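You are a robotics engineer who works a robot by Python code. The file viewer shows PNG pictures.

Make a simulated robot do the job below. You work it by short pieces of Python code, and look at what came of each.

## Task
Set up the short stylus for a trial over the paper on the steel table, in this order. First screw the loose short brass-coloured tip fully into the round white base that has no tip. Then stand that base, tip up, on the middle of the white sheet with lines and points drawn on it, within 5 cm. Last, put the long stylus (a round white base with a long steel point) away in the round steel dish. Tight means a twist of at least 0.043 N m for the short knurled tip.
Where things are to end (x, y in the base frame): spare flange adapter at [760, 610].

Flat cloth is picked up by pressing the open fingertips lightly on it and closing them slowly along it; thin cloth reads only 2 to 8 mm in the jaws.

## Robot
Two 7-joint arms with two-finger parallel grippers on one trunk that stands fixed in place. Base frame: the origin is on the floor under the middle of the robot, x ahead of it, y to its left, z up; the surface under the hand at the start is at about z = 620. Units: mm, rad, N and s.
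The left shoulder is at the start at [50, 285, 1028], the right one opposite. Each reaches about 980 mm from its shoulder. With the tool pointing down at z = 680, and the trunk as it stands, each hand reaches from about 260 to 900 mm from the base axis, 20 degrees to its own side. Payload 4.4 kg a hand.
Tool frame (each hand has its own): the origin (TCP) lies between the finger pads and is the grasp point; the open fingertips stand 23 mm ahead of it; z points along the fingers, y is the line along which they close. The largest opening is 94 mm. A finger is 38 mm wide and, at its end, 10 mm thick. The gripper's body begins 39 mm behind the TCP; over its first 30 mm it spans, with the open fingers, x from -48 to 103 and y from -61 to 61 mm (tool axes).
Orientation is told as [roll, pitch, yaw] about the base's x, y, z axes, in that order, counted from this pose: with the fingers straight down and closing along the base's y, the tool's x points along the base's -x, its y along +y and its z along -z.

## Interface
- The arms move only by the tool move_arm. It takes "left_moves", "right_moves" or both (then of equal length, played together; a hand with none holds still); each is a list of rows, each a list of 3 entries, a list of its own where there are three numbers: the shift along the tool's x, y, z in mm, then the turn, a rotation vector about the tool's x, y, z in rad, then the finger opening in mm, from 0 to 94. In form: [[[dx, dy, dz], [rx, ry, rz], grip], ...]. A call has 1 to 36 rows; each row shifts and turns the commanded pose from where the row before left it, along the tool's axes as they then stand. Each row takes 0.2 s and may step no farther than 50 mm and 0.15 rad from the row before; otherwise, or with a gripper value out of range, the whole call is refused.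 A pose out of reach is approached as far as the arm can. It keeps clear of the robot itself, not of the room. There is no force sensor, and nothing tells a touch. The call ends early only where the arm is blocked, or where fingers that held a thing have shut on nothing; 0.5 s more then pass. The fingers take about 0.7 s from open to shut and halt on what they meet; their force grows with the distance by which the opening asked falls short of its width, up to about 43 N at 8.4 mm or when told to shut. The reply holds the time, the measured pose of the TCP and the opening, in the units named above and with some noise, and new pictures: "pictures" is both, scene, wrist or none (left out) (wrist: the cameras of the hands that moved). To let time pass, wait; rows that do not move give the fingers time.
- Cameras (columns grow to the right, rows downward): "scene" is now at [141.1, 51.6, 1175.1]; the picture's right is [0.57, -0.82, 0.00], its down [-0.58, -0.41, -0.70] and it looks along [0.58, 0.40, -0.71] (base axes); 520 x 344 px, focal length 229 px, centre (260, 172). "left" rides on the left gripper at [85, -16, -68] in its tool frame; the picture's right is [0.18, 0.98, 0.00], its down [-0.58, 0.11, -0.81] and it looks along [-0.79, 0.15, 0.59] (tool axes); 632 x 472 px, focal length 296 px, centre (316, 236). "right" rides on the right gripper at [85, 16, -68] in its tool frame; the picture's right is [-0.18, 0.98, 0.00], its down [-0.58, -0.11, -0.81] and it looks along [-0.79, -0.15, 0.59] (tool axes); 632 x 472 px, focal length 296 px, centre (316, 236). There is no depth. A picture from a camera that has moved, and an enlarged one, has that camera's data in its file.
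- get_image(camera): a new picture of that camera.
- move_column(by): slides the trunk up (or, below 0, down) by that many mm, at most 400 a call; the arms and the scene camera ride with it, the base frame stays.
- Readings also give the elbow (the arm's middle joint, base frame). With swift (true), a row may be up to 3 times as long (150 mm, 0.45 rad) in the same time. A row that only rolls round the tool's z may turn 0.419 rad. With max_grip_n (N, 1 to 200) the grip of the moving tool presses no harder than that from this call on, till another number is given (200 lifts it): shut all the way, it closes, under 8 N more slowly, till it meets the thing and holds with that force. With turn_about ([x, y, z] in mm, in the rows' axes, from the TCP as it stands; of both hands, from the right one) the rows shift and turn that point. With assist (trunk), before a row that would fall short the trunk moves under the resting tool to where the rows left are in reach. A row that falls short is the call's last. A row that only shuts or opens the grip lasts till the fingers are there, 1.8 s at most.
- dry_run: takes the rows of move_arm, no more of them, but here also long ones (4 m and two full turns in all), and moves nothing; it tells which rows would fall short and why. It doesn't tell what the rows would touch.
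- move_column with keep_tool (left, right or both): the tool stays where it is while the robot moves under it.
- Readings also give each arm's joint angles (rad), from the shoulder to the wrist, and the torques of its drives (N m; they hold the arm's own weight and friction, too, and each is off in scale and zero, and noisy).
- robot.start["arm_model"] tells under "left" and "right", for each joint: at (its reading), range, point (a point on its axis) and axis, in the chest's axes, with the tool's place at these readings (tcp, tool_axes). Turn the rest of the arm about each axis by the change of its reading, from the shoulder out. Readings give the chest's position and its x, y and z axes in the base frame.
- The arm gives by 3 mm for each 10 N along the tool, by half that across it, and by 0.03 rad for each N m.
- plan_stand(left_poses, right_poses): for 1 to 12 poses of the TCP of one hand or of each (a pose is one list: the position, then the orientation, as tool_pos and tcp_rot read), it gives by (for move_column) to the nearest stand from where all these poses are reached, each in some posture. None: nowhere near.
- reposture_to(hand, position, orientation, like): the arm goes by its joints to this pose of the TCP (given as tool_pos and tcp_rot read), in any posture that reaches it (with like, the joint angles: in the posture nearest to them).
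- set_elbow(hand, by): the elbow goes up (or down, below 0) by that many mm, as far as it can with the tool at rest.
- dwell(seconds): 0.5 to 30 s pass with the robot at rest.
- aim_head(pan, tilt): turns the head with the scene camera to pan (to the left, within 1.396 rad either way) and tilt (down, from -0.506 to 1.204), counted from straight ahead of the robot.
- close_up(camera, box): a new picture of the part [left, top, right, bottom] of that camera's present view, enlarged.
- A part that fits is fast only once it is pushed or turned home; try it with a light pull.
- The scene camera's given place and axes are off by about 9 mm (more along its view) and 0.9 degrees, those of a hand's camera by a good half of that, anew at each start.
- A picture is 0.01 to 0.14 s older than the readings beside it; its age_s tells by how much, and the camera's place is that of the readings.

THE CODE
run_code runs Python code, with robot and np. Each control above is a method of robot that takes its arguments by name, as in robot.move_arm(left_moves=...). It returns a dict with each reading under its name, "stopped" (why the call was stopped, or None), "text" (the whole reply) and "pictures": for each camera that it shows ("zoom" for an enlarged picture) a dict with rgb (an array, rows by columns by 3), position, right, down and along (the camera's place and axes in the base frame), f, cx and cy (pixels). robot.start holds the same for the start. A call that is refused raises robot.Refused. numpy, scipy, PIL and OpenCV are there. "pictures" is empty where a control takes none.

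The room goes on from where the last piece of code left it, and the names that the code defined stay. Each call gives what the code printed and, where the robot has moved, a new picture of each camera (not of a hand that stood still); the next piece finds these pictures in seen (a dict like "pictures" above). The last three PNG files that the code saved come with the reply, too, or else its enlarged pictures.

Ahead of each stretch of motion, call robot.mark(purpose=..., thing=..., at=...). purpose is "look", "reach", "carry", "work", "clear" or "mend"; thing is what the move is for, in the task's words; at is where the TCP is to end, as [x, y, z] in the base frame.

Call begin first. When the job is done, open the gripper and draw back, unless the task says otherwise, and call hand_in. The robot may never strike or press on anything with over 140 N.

Request:
begin()

```text
The code runs in /workdir/runs/start0.
t: 0.0
left_tool_pos: [467.5, 557.7, 915.1]
left_tcp_rot: [0.001, 0.0, 0.003]
left_gripper_width: 94.2
left_joint angles: [0.457, 1.318, -0.168, 1.925, 1.452, -1.93, 0.414]
left_joint torques: [13.18, 17.53, 12.71, 0.45, -0.14, -0.3, -0.11]
left_elbow: [117.7, 690.2, 938.3]
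right_tool_pos: [614.9, -0.8, 963.2]
right_tcp_rot: [-0.001, -0.001, 0.0]
right_gripper_width: 94.1
right_joint angles: [1.616, 0.234, -1.398, 1.452, -1.548, 1.759, -1.916]
right_joint torques: [29.26, 2.19, 9.59, 0.2, 0.08, -0.15, 0.27]
right_elbow: [462.2, -359.5, 1050.2]
trunk travel left (down, up): [-107.0, 456.0]
chest position: [0.7, 0.6, 1028.1]
chest axes: [[1.0, 0.0, 0.0], [0.0, 1.0, 0.0], [0.0, 0.0, 1.0]]
head pan, tilt: [0.611, 0.792]
at 0 s; pictures: scene, right, left
```

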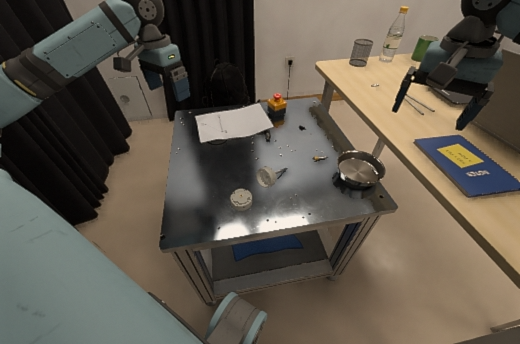

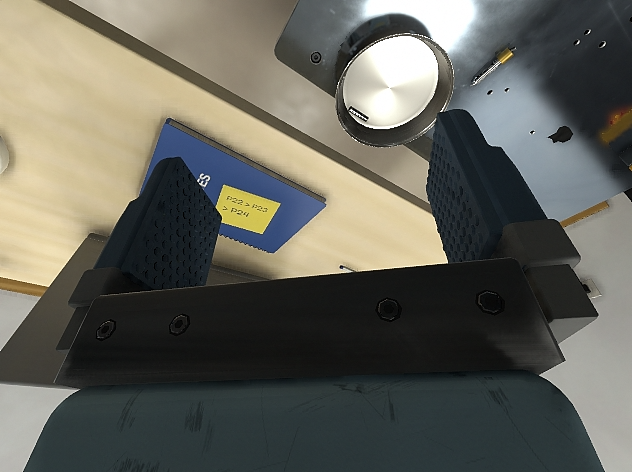

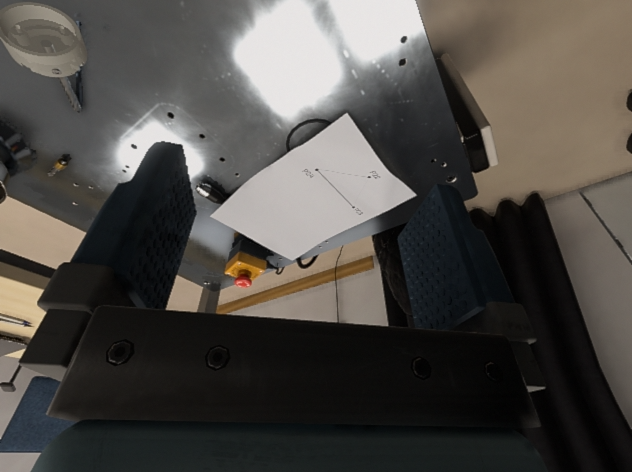

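```python
from PIL import Image
import json
print(robot.start.keys())
print(robot.start['arm_model'])
for k,v in robot.start['pictures'].items():
    print(k,{a:(b if a!='rgb' else b.shape) for a,b in v.items()})
def save(p,name,scale=1):
    im=Image.fromarray(p['rgb'].astype('uint8'))
    if scale!=1: im=im.resize((int(im.width*scale),int(im.height*scale)),Image.LANCZOS)
    im.save(name)
r=robot.close_up(camera='scene',box=[150,70,410,260]); z1=r['pictures']['zoom']; save(z1,'a.png'); print({a:(b if a!='rgb' else b.shape) for a,b in z1.items()})
r=robot.close_up(camera='scene',box=[220,150,306,216]); z2=r['pictures']['zoom']; save(z2,'b.png')
r=robot.close_up(camera='scene',box=[300,135,390,200]); z3=r['pictures']['zoom']; save(z3,'c.png')
```

```text
dict_keys(['stopped', 'text', 't', 'left_tool_pos', 'left_tcp_rot', 'left_gripper_width', 'left_joint angles', 'left_joint torques', 'left_elbow', 'right_tool_pos', 'right_tcp_rot', 'right_gripper_width', 'right_joint angles', 'right_joint torques', 'right_elbow', 'trunk travel left (down, up)', 'chest position', 'chest axes', 'head pan, tilt', 'pictures', 'arm_model'])
{'left': {'at': [0.45745, 1.31703, -0.16738, 1.9251, 1.45281, -1.92964, 0.41312], 'range': [[-1.15192, 2.96706], [-0.40143, 2.56563], [-2.56563, 2.56563], [0.03491, 2.51327], [-2.86234, 2.86234], [-2.00713, 2.00713], [-3.00197, 3.00197]], 'point': [[50.0, 209.4, 0.0], [50.0, 285.0, 0.0], [64.0, 407.0, -28.4], [115.7, 690.7, -88.8], [234.2, 660.6, -46.1], [467.6, 558.5, 49.3], [467.6, 558.5, -5.7]], 'axis': [[0.0, -1.0, 0.0], [0.8972, 0.0, 0.4416], [-0.1109, -0.968, 0.2252], [0.272, -0.2475, -0.9299], [-0.858, 0.3751, -0.3508], [-0.4006, -0.9163, 0.0001], [0.0004, 0.0, 1.0]], 'slides': [False, False, False, False, False, False, False], 'tcp': [467.5, 558.5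, -112.7], 'tool_axes': [[-1.0, -0.0009, 0.0004], [-0.0009, 1.0, 0.0], [-0.0004, 0.0, -1.0]]}, 'right': {'at': [1.61652, 0.2337, -1.39749, 1.45264, -1.54758, 1.75859, -1.91672], 'range': [[-1.15192, 2.96706], [-0.40143, 2.56563], [-2.56563, 2.56563], [0.03491, 2.51327], [-2.86234, 2.86234], [-2.00713, 2.00713], [-3.00197, 3.00197]], 'point': [[50.0, -209.4, 0.0], [50.0, -285.0, 0.0], [172.4, -314.2, 5.6], [462.5, -363.1, 22.4], [524.0, -251.7, 46.7], [614.5, -0.3, 97.5], [614.5, -0.3, 42.5]], 'axis': [[0.0, -1.0, 0.0], [0.0458, 0.0, -0.999], [0.9718, -0.2316, 0.0445], [-0.085, -0.1678, 0.9822], [0.333, 0.9243, 0.1867], [-0.9408, 0.3389, 0.0], [0.0, 0.0, -1.0]], 'slides': [False, False, False, False, False, False, False], 'tcp': [614.5, -0.3, -64.5], 'tool_axes': [[-1.0, -0.0001, 0.0], [-0.0001, 1.0, 0.0], [0.0, 0.0, -1.0]]}}
scene {'position': array([ 141.1,   51.6, 1175.1]), 'right': array([ 0.5732, -0.8194,  0.    ]), 'down': array([-0.5833, -0.4081, -0.7023]), 'along': array([ 0.5754,  0.4026, -0.7119]), 'f': 228.7, 'cx': 260.0, 'cy': 172.0, 'age_s': 0.049, 'rgb': (344, 520, 3)}
right {'position': array([ 529.3,   15.8, 1031.1]), 'right': array([ 0.1839,  0.9829, -0.0015]), 'down': array([ 0.582 , -0.1077,  0.806 ]), 'along': array([ 0.7921, -0.1491, -0.5919]), 'f': 295.6, 'cx': 316.0, 'cy': 236.0, 'age_s': 0.042, 'rgb': (472, 632, 3)}
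left {'position': array([381.5, 542.8, 983.8]), 'right': array([-1.863e-01,  9.825e-01, -9.000e-04]), 'down': array([0.5813, 0.1109, 0.8061]), 'along': array([ 0.7922,  0.1497, -0.5917]), 'f': 295.6, 'cx': 316.0, 'cy': 236.0, 'age_s': 0.027, 'rgb': (472, 632, 3)}
{'position': array([ 141.1,   51.6, 1175.1]), 'right': array([ 0.5732, -0.8194,  0.    ]), 'down': array([-0.5833, -0.4081, -0.7023]), 'along': array([ 0.5754,  0.4026, -0.7119]), 'f': 414.0, 'cx': 223.8, 'cy': 184.7, 'age_s': 0.049, 'rgb': (344, 520, 3)}
at 0 s; pictures: a.png, b.png, c.png
```

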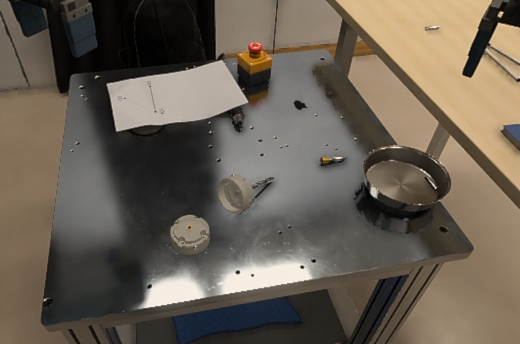

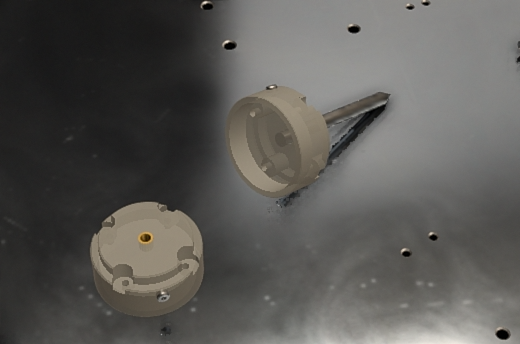

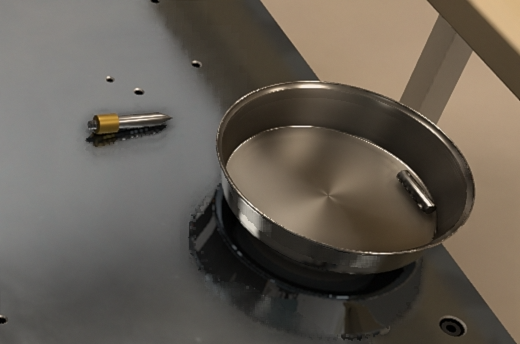

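```python
r=robot.close_up(camera='scene',box=[185,85,295,158]); z4=r['pictures']['zoom']; save(z4,'a.png',2)
r=robot.close_up(camera='left',box=[180,90,440,285]); z5=r['pictures']['zoom']; save(z5,'b.png',2)
r=robot.close_up(camera='right',box=[440,20,545,100]); z6=r['pictures']['zoom']; save(z6,'c.png',2)
```

```text
at 0 s; pictures: a.png, b.png, c.png
```

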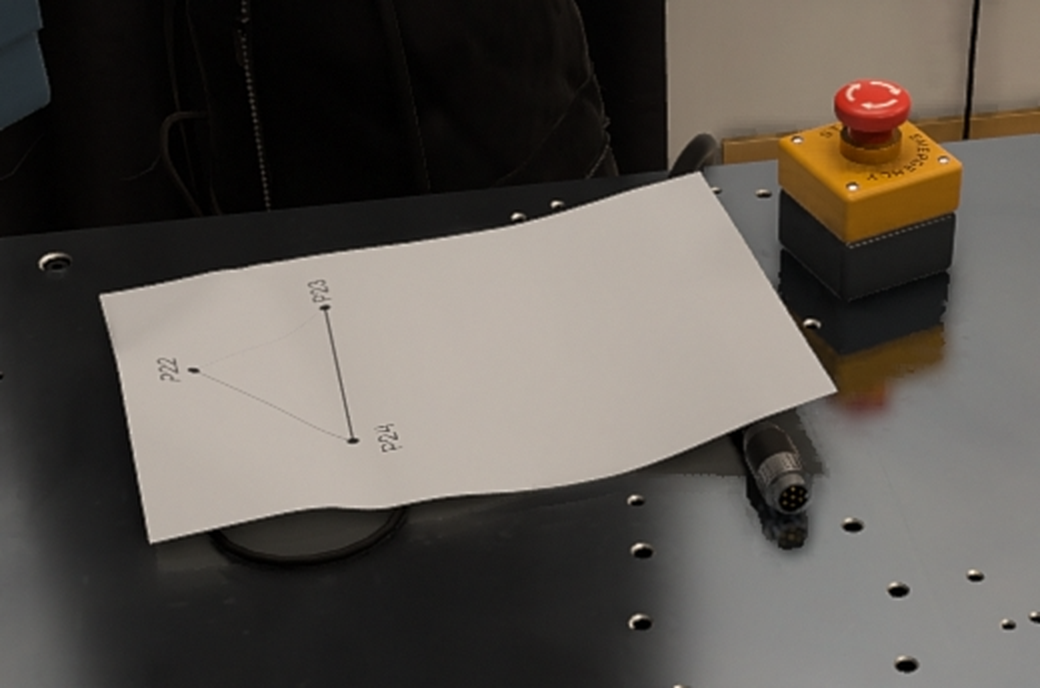

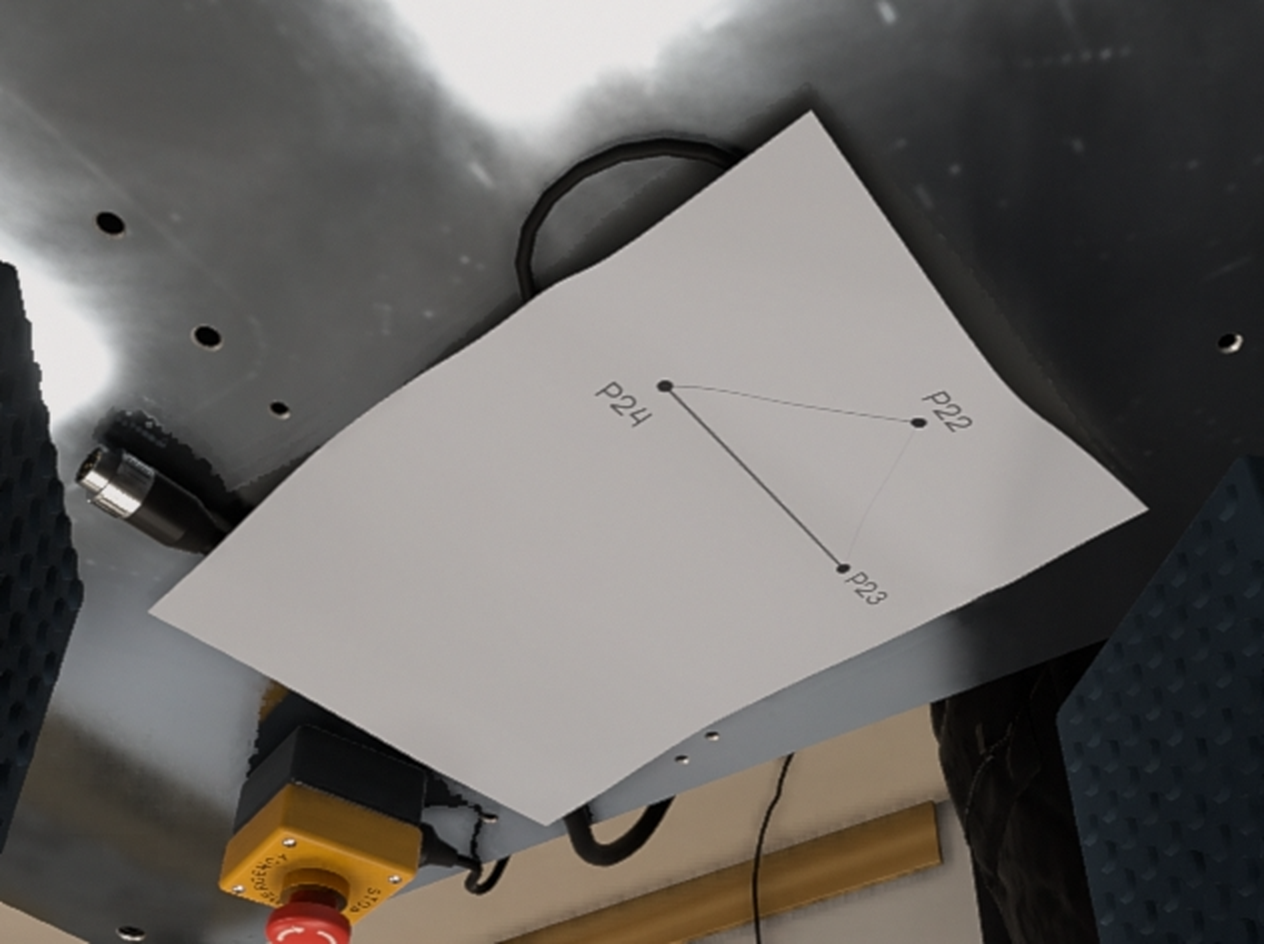

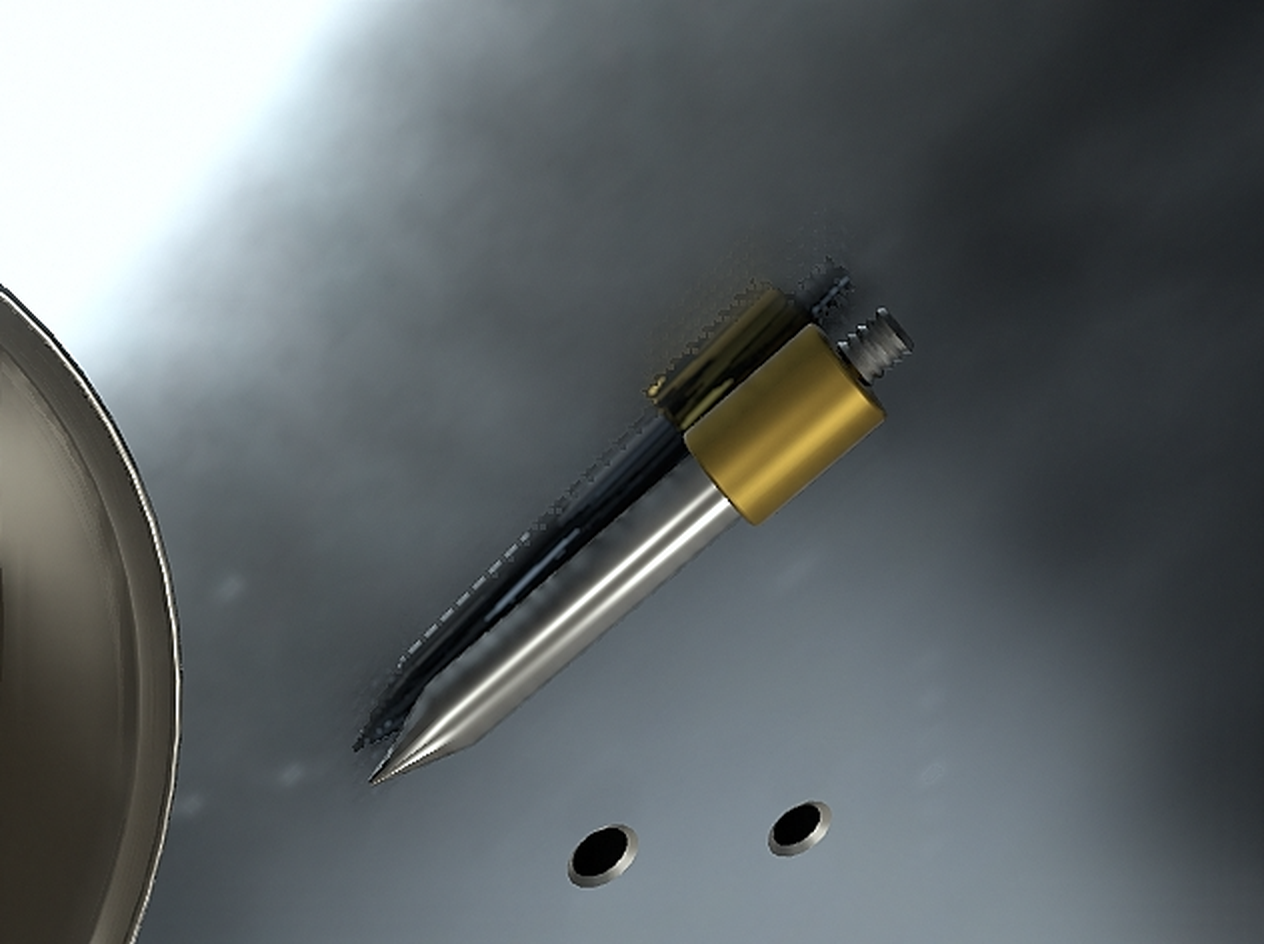

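```python
np.set_printoptions(precision=3,suppress=True)
def ray(p,u,v,s=1):
    u=u/s; v=v/s
    d=p['along']+p['right']*(u-p['cx'])/p['f']+p['down']*(v-p['cy'])/p['f']
    return np.array(p['position'],float),d/np.linalg.norm(d)
def onz(p,u,v,z,s=1):
    o,d=ray(p,u,v,s); return o+d*(z-o[2])/d[2]
def tri(*rays):
    A=np.zeros((3,3));b=np.zeros(3)
    for o,d in rays:
        M=np.eye(3)-np.outer(d,d);A+=M;b+=M@o
    x=np.linalg.solve(A,b)
    return x,[round(float(np.linalg.norm(np.cross(x-o,d))),2) for o,d in rays]
def proj(p,X,s=1):
    q=np.array(X,float)-p['position']
    return np.array([p['cx']+p['f']*(q@p['right'])/(q@p['along']),p['cy']+p['f']*(q@p['down'])/(q@p['along'])])*s
print('paper corners')
for a,b in [((149,543),(812,110)),((100,295),(1148,509)),((700,172),(549,825)),((837,391),(149,611)),((353,440),(665,386)),((194,370),(918,422)),((325,307),(843,568)),((640,622),(110,223)),((641,550),(206,336)),((636,500),(280,410))]:
    print(tri(ray(z4,*a,2),ray(z5,*b,2)), onz(z4,*a,620,2), onz(z5,*b,620,2))
print('tip')
for a,b in [((172,118),(372,782)),((88,125),(900,328)),((139,91),(602,855)),((110,78),(799,828))]:
    print(tri(ray(z3,*a),ray(z6,*b,2)), onz(z3,*a,620), onz(z6,*b,620,2))
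print('base',onz(z2,146,238,650),onz(z2,146,238,645))
r=robot.close_up(camera='left',box=[0,0,160,120]); z7=r['pictures']['zoom']; save(z7,'a.png',2)
r=robot.close_up(camera='right',box=[300,10,500,160]); z8=r['pictures']['zoom']; save(z8,'b.png',2)
save(z2,'c.png',2.5)
```

```text
paper corners
(array([569.757, 618.085, 648.405]), [3.01, 3.01]) [589.003 647.894 620.   ] [589.346 624.    620.   ]
(array([682.539, 762.537, 652.565]), [3.21, 3.21]) [711.464 804.337 620.   ] [716.882 785.204 620.   ]
(array([908.075, 593.317, 661.196]), [0.72, 0.72]) [970.956 637.505 620.   ] [973.765 599.597 620.   ]
(array([787.619, 439.26 , 664.804]), [0.5, 0.5]) [845.27  473.625 620.   ] [843.729 424.864 620.   ]
(array([665.945, 598.151, 648.875]), [1.79, 1.79]) [692.107 627.123 620.   ] [693.016 602.895 620.   ]
(array([652.181, 672.082, 663.204]), [2.59, 2.59]) [691.419 722.74  620.   ] [692.491 689.844 620.   ]
(array([731.956, 673.197, 651.731]), [1.72, 1.72]) [765.047 709.435 620.   ] [768.183 686.088 620.   ]
(array([646.611, 437.045, 639.953]), [0.44, 0.44]) [664.84  451.268 620.   ] [662.578 430.759 620.   ]
(array([680.195, 461.194, 642.185]), [0.36, 0.36]) [702.112 478.092 620.   ] [700.095 455.797 620.   ]
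(array([705.51 , 482.192, 642.253]), [0.51, 0.51]) [728.306 499.916 620.   ] [727.373 478.133 620.   ]
tip
(array([768.295, 191.137, 635.76 ]), [9.33, 9.33]) [794.051 204.665 620.   ] [773.035 187.913 620.   ]
(array([728.558, 233.648, 636.425]), [9.34, 9.34]) [754.378 248.852 620.   ] [732.062 232.061 620.   ]
(array([785.826, 221.941, 631.074]), [9.66, 9.66]) [807.535 235.163 620.   ] [787.341 216.975 620.   ]
(array([787.69 , 244.445, 630.046]), [9.87, 9.87]) [808.904 258.035 620.   ] [788.134 239.076 620.   ]
base [454.147 338.08  650.   ] [457.128 340.807 645.   ]
at 0 s; pictures: a.png, b.png, c.png
```

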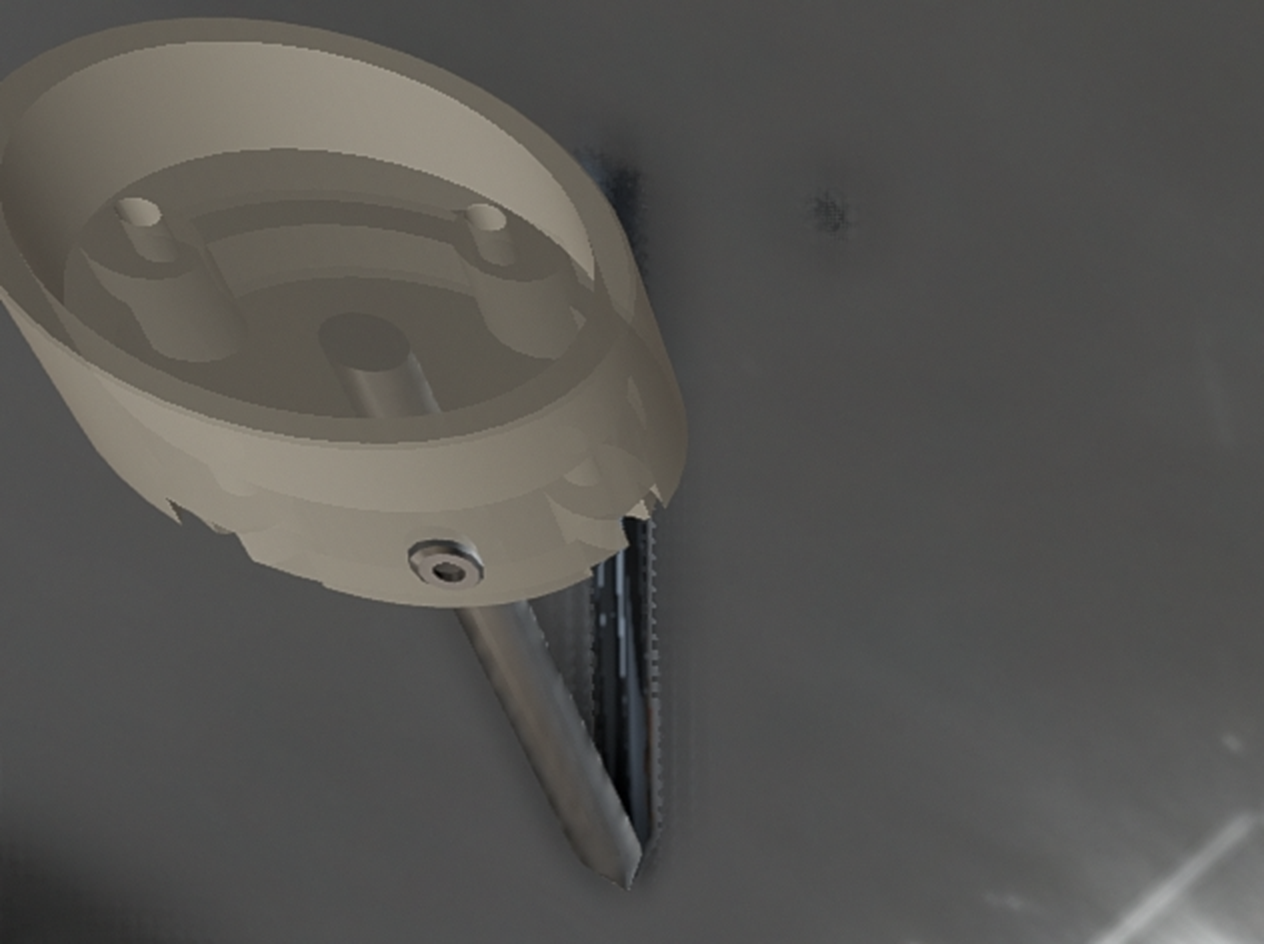

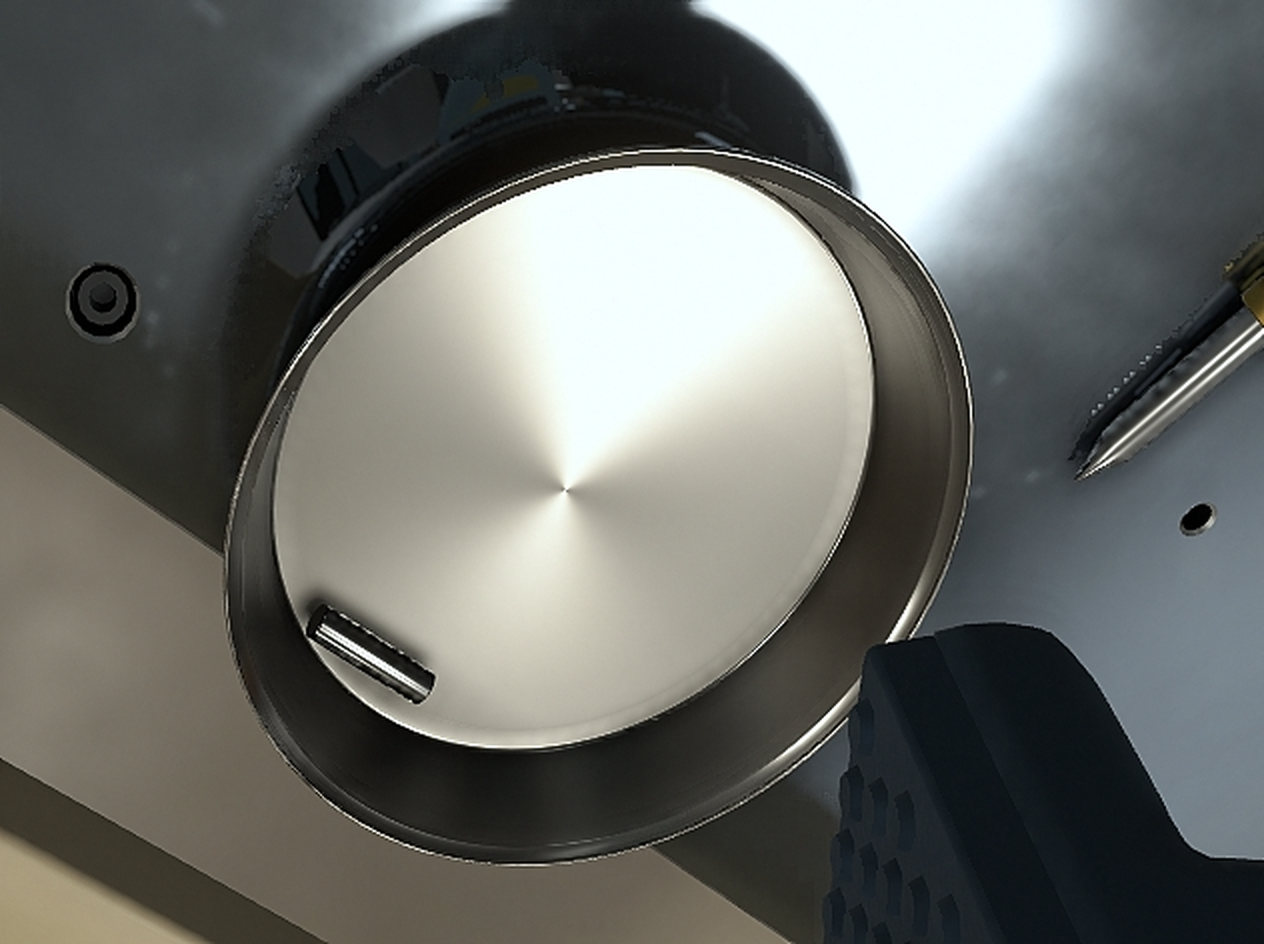

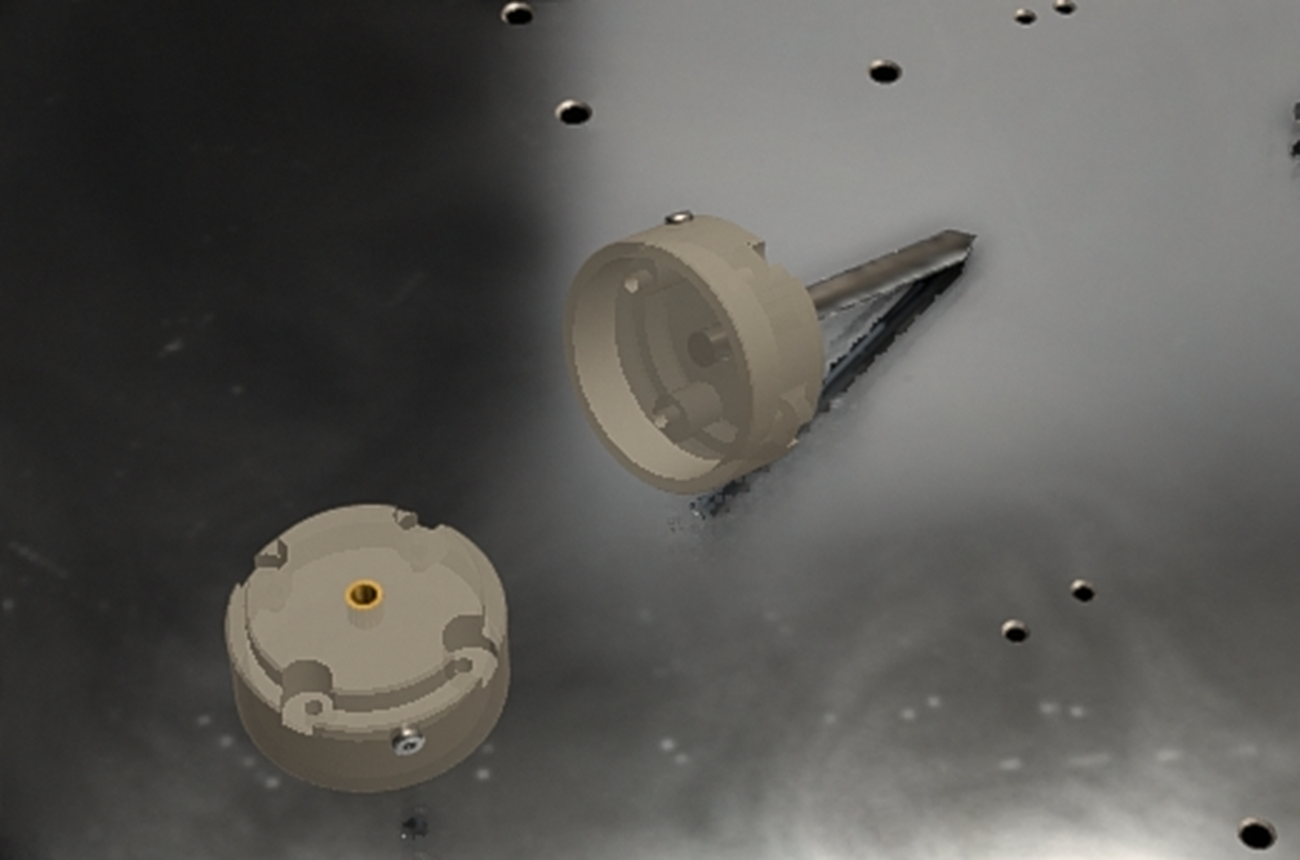

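```python
r=robot.close_up(camera='scene',box=[70,0,240,112]); g1=r['pictures']['zoom']; save(g1,'a.png',2.5)
r=robot.close_up(camera='scene',box=[320,0,520,135]); g2=r['pictures']['zoom']; save(g2,'b.png',2.5)
save(robot.start['pictures']['left'],'c.png',2)
```

```text
at 0 s; pictures: a.png, b.png, c.png
```

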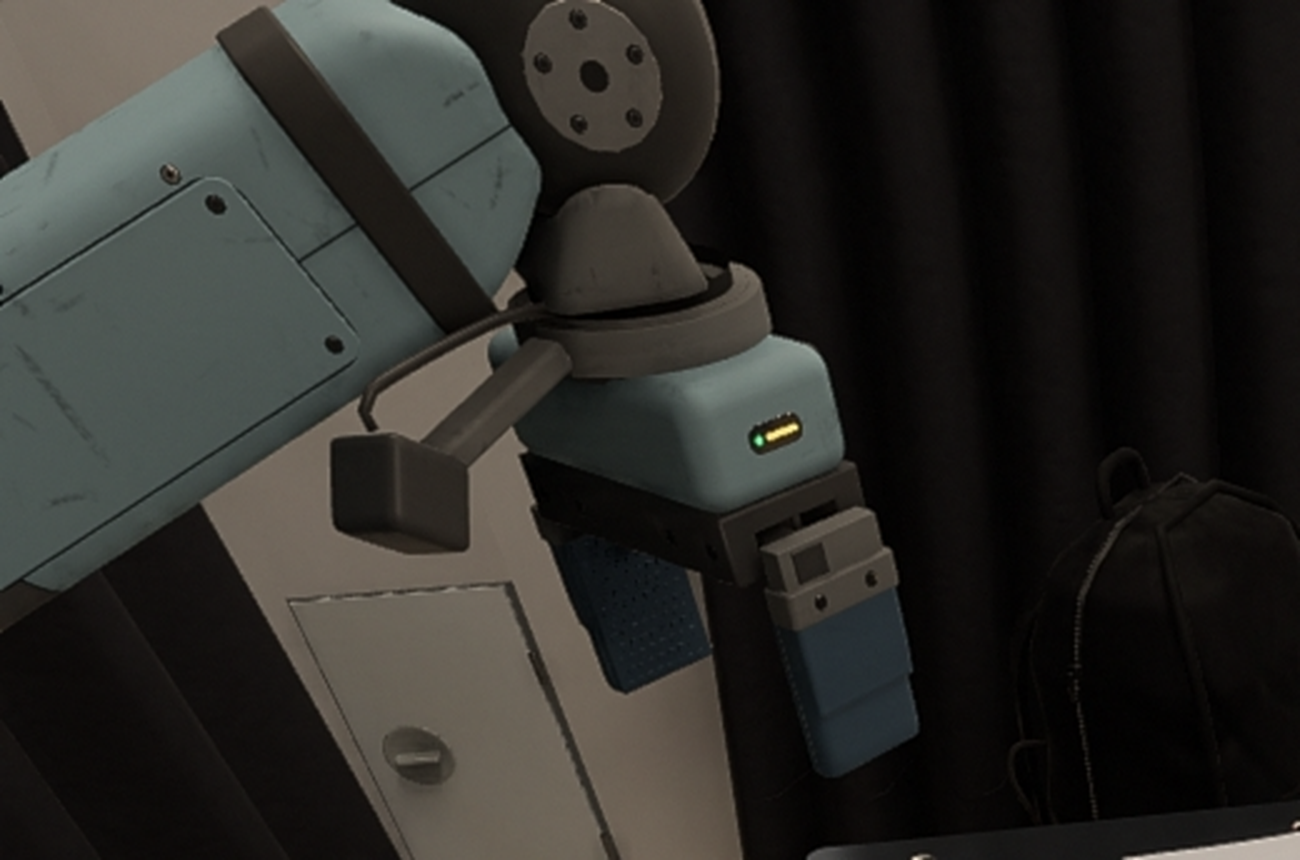

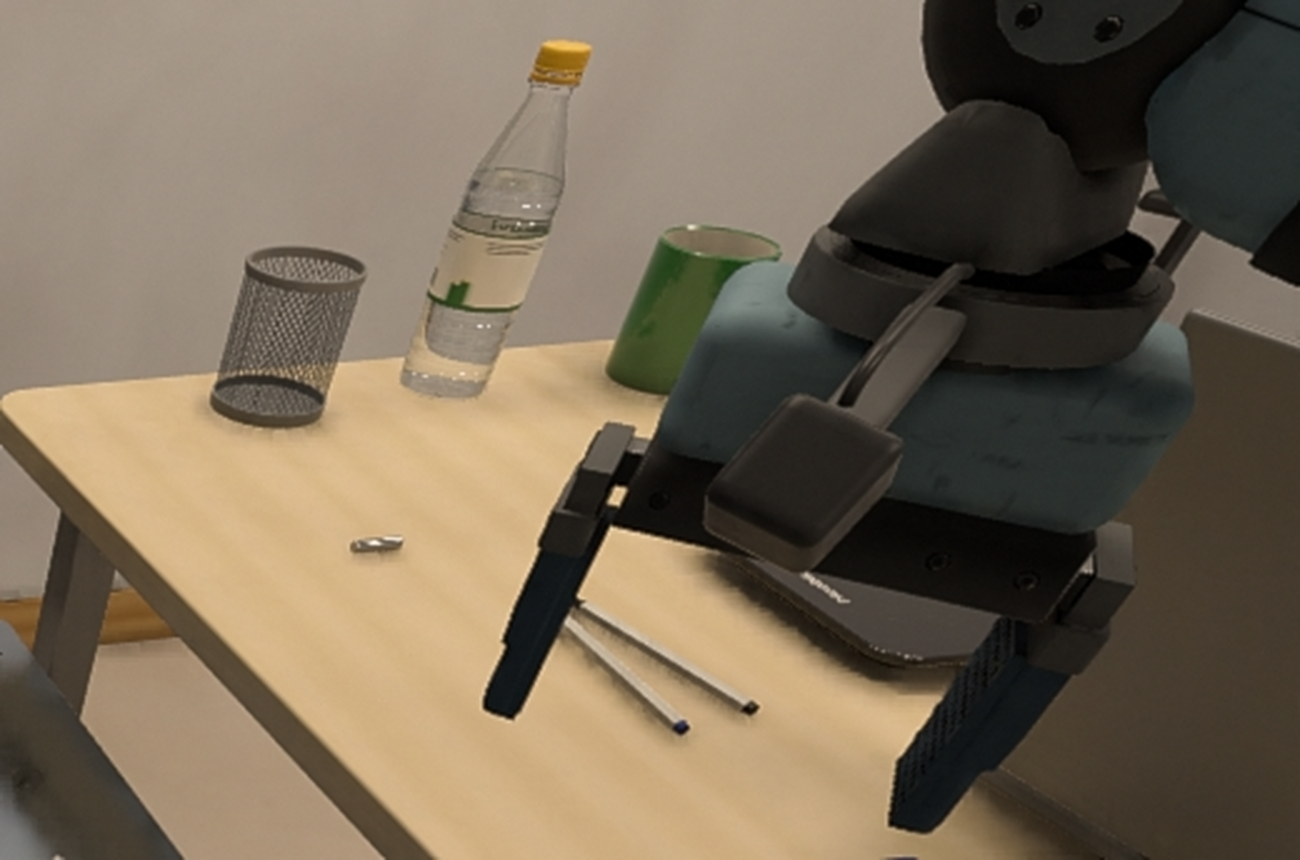

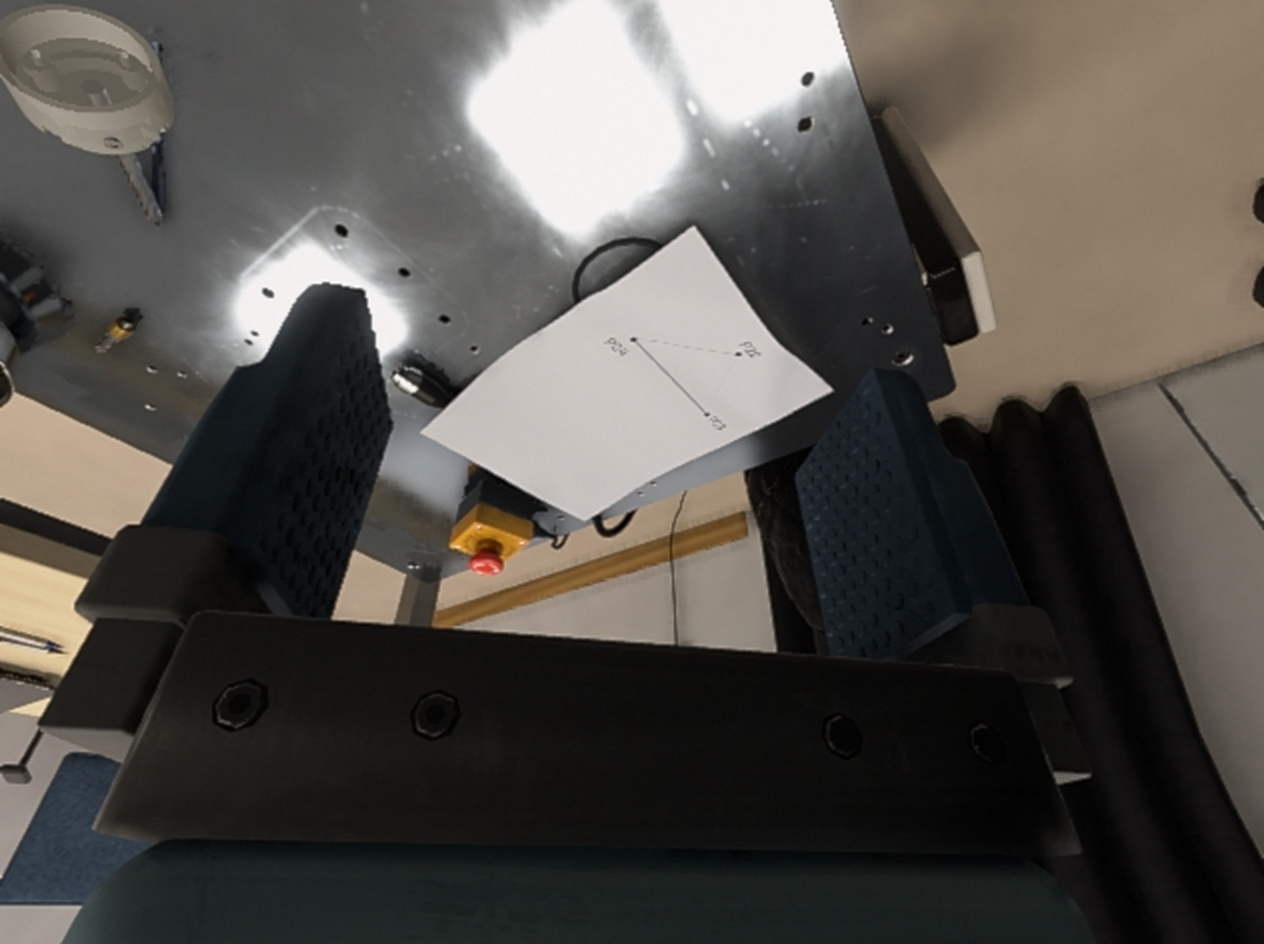

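```python
from scipy.spatial.transform import Rotation as Rot, Slerp
from scipy.optimize import least_squares
import cv2
AM=robot.start['arm_model']
R0=np.diag([-1.,1.,-1.])
def rpy2R(rpy): return Rot.from_euler('xyz',rpy).as_matrix()@R0
def R2rpy(R): return Rot.from_matrix(R@R0.T).as_euler('xyz')
def rv(v): return Rot.from_rotvec(np.array(v,float)).as_matrix()
chest=np.array(robot.start['chest position'])
def fk(h,q,full=False):
    m=AM[h]; R=np.eye(3); t=np.zeros(3); pts=[]; axs=[]
    for i in range(7):
        a=np.array(m['axis'][i]);a/=np.linalg.norm(a);p=np.array(m['point'][i])
        pts.append(R@p+t+chest); axs.append(R@a)
        Ri=rv(a*(q[i]-m['at'][i]))
        t=R@(p-Ri@p)+t; R=R@Ri
    P=R@np.array(m['tcp'])+t+chest; Rt=R@np.array(m['tool_axes']).T
    return (P,Rt,np.array(pts),np.array(axs)) if full else (P,Rt)
for h in ['left','right']:
    print(fk(h,robot.start[h+'_joint angles'],True))
P0={k:v for k,v in robot.start['pictures'].items()}
r=robot.close_up(camera='left',box=[20,90,260,270]); z9=r['pictures']['zoom']; save(z9,'a.png',2)
print(r['text'])
r=robot.close_up(camera='right',box=[440,0,632,144]); z10=r['pictures']['zoom']; save(z10,'b.png',2)
r=robot.close_up(camera='scene',box=[245,115,345,181]); z11=r['pictures']['zoom']; save(z11,'c.png',2.5)
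print(r.keys())
print(robot.get_image(camera='left')['text'])
```

```text
(array([468.01 , 559.494, 915.214]), array([[-1.   , -0.002, -0.002],
       [-0.002,  1.   ,  0.002],
       [ 0.001,  0.002, -1.   ]]), array([[  50.7  ,  210.   , 1028.1  ],
       [  50.7  ,  285.6  , 1028.1  ],
       [  64.635,  407.631,  999.8  ],
       [ 116.19 ,  691.402,  939.612],
       [ 234.747,  661.309,  982.157],
       [ 468.288,  559.211, 1077.213],
       [ 468.228,  559.307, 1022.213]]), array([[ 0.   , -1.   ,  0.   ],
       [ 0.897,  0.   ,  0.441],
       [-0.11 , -0.968,  0.224],
       [ 0.271, -0.247, -0.93 ],
       [-0.859,  0.375, -0.35 ],
       [-0.4  , -0.917, -0.001],
       [ 0.002, -0.002,  1.   ]]))
(array([615.509,  -0.089, 963.106]), array([[-1.   ,  0.002, -0.   ],
       [ 0.002,  1.   , -0.001],
       [ 0.   , -0.001, -1.   ]]), array([[  50.7  , -208.8  , 1028.1  ],
       [  50.7  , -284.4  , 1028.1  ],
       [ 173.094, -313.637, 1033.636],
       [ 463.189, -362.622, 1050.274],
       [ 524.813, -251.27 , 1074.481],
       [ 615.59 ,    0.065, 1125.106],
       [ 615.563,    0.013, 1070.106]]), array([[ 0.   , -1.   ,  0.   ],
       [ 0.045,  0.   , -0.999],
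       [ 0.972, -0.232,  0.044],
       [-0.084, -0.167,  0.982],
       [ 0.334,  0.924,  0.186],
       [-0.94 ,  0.34 ,  0.   ],
       [-0.   , -0.001, -1.   ]]))
2.62 times; it has an f, cx and cy of its own
dict_keys(['stopped', 'text', '5.20 times; it has an f, cx and cy of its own', 'pictures'])
taken
at 0 s; pictures: a.png, b.png, c.png
```

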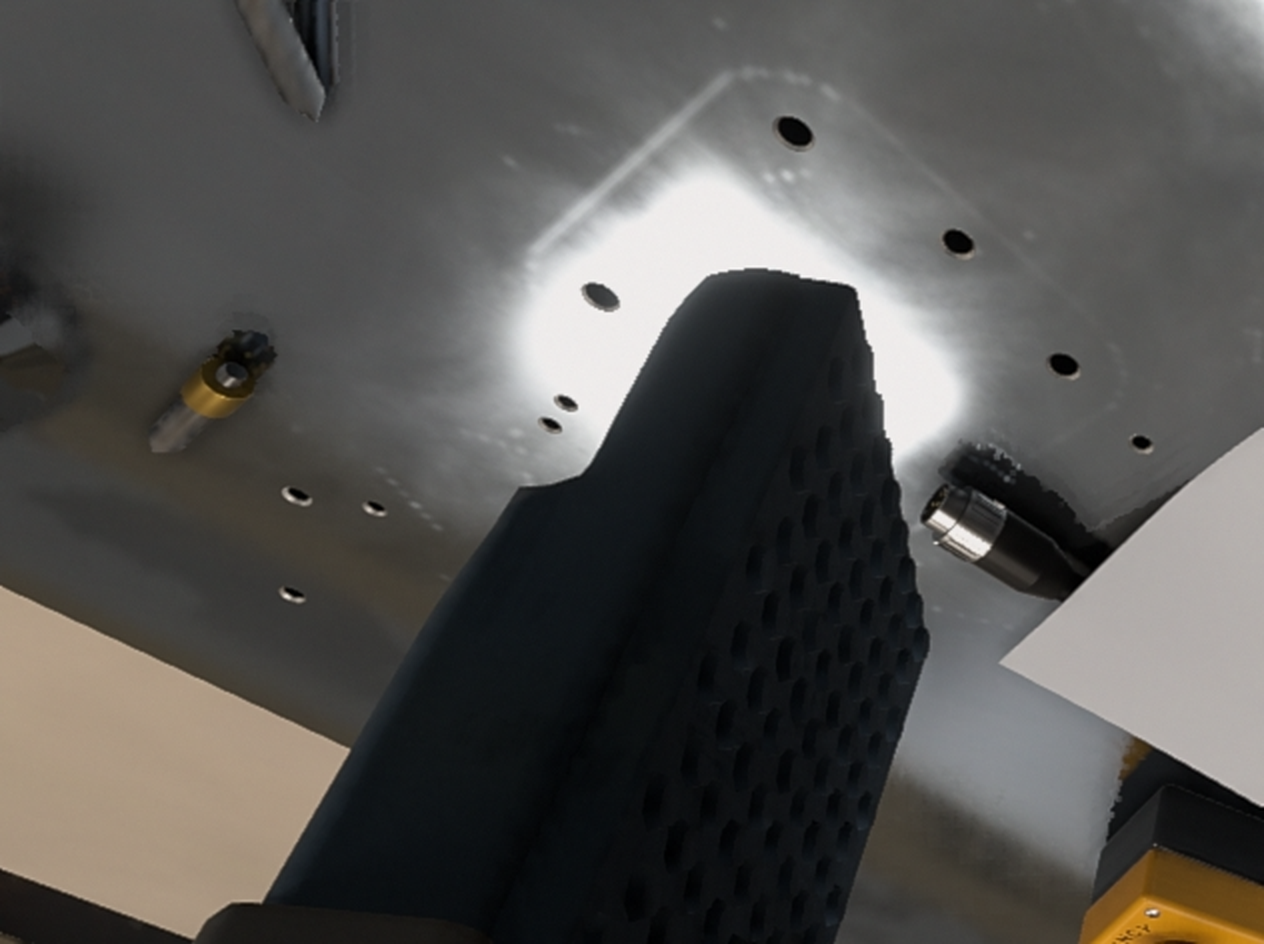

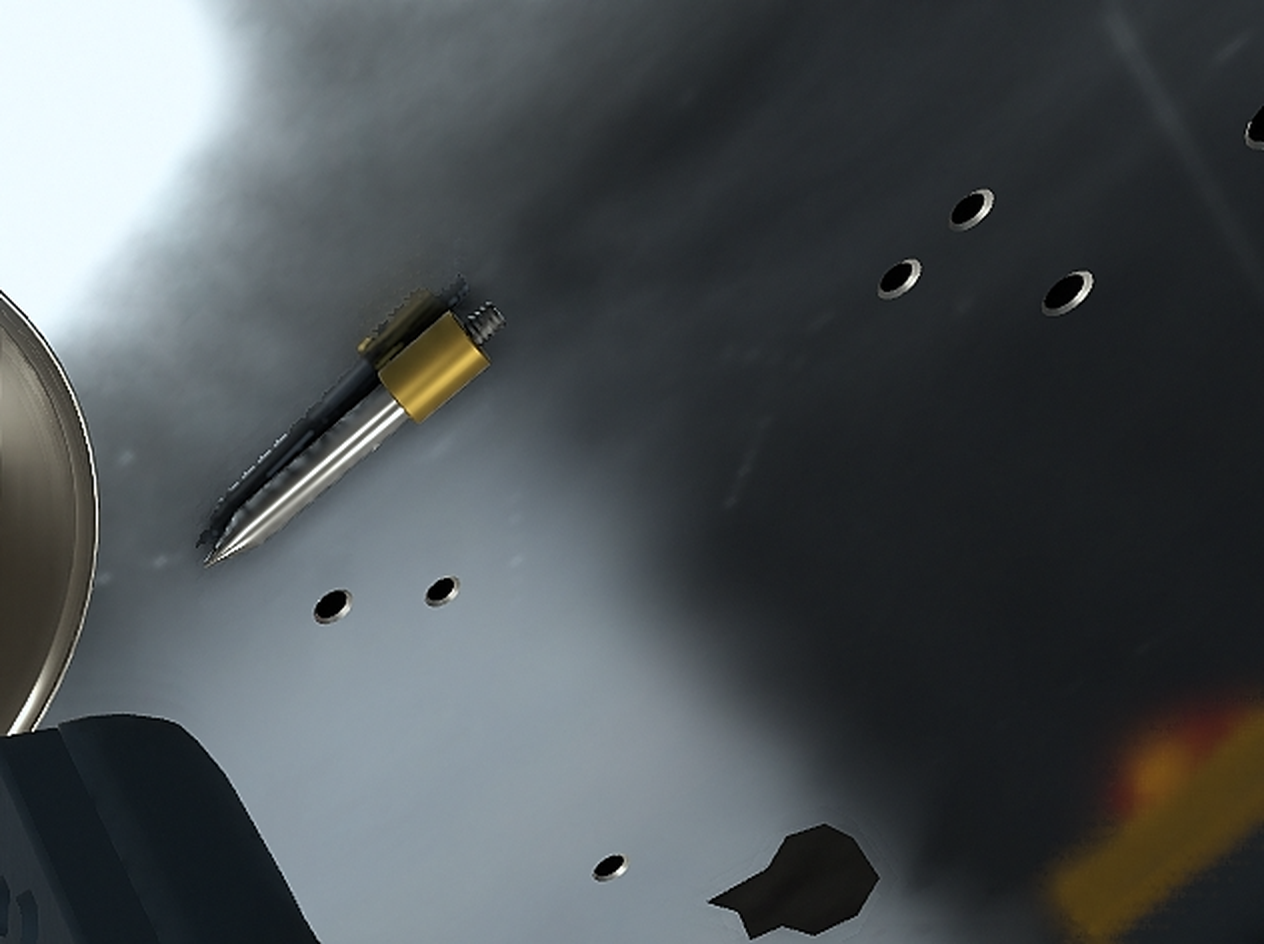

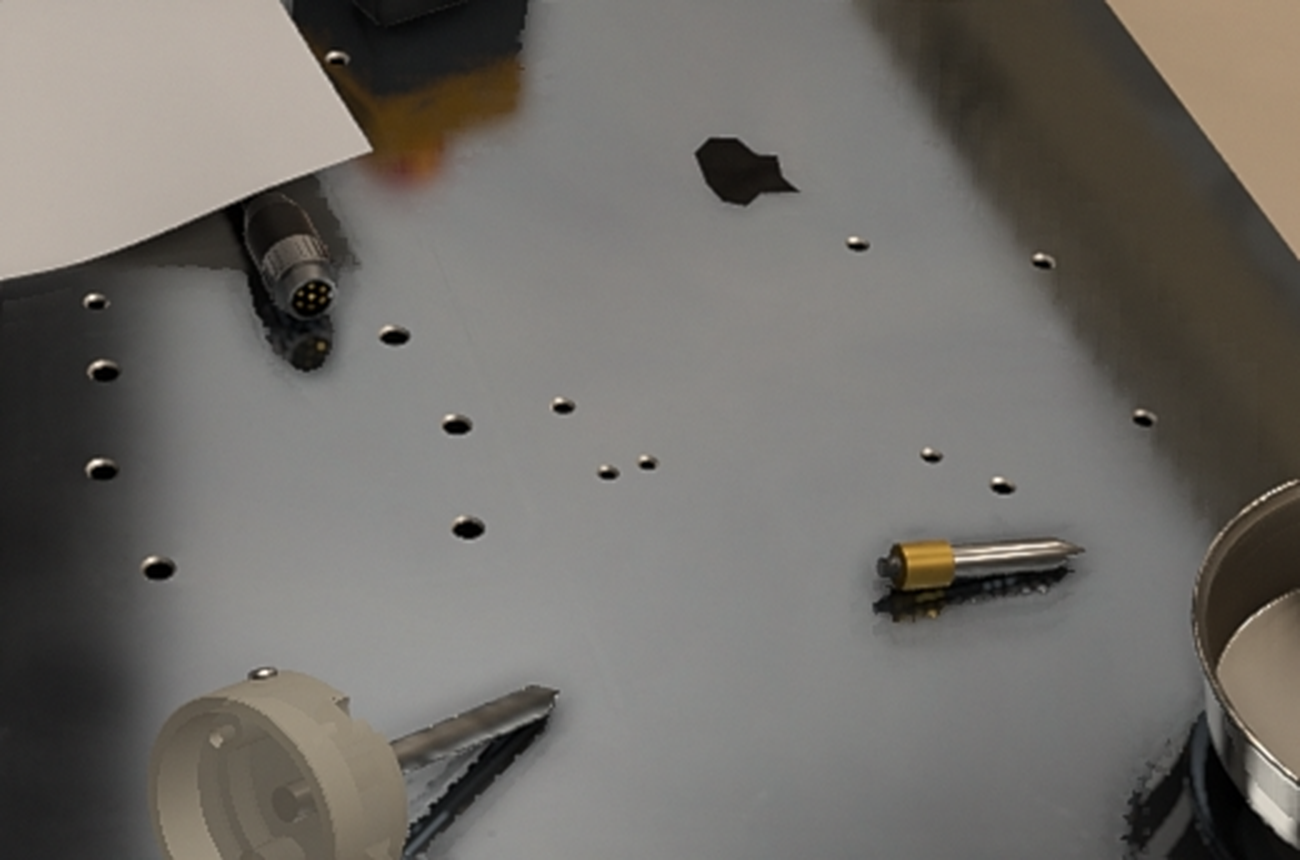

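```python
def cu(cam,box):
    return robot.close_up(camera=cam,box=[int(round(b)) for b in box])['pictures']['zoom']
def saveg(p,name,scale=2,g=0.5):
    a=(255*(p['rgb']/255.)**g).astype('uint8'); save({'rgb':a},name,scale)
fl=robot.get_image(camera='left')['pictures']['left']; fr=robot.get_image(camera='right')['pictures']['right']
saveg(fl,'a.png',2);saveg(fr,'b.png',2)
print(fl['position'],fr['position'],P0['left']['position'],z9['position'],z5['position'])
z12=cu('scene',[150,90,410,262]); save(z12,'c.png',2.5)
```

```text
[381.5 542.8 983.8] [ 529.3   15.8 1031.1] [381.5 542.8 983.8] [381.5 542.8 983.8] [381.5 542.8 983.8]
at 0 s; pictures: a.png, b.png, c.png
```

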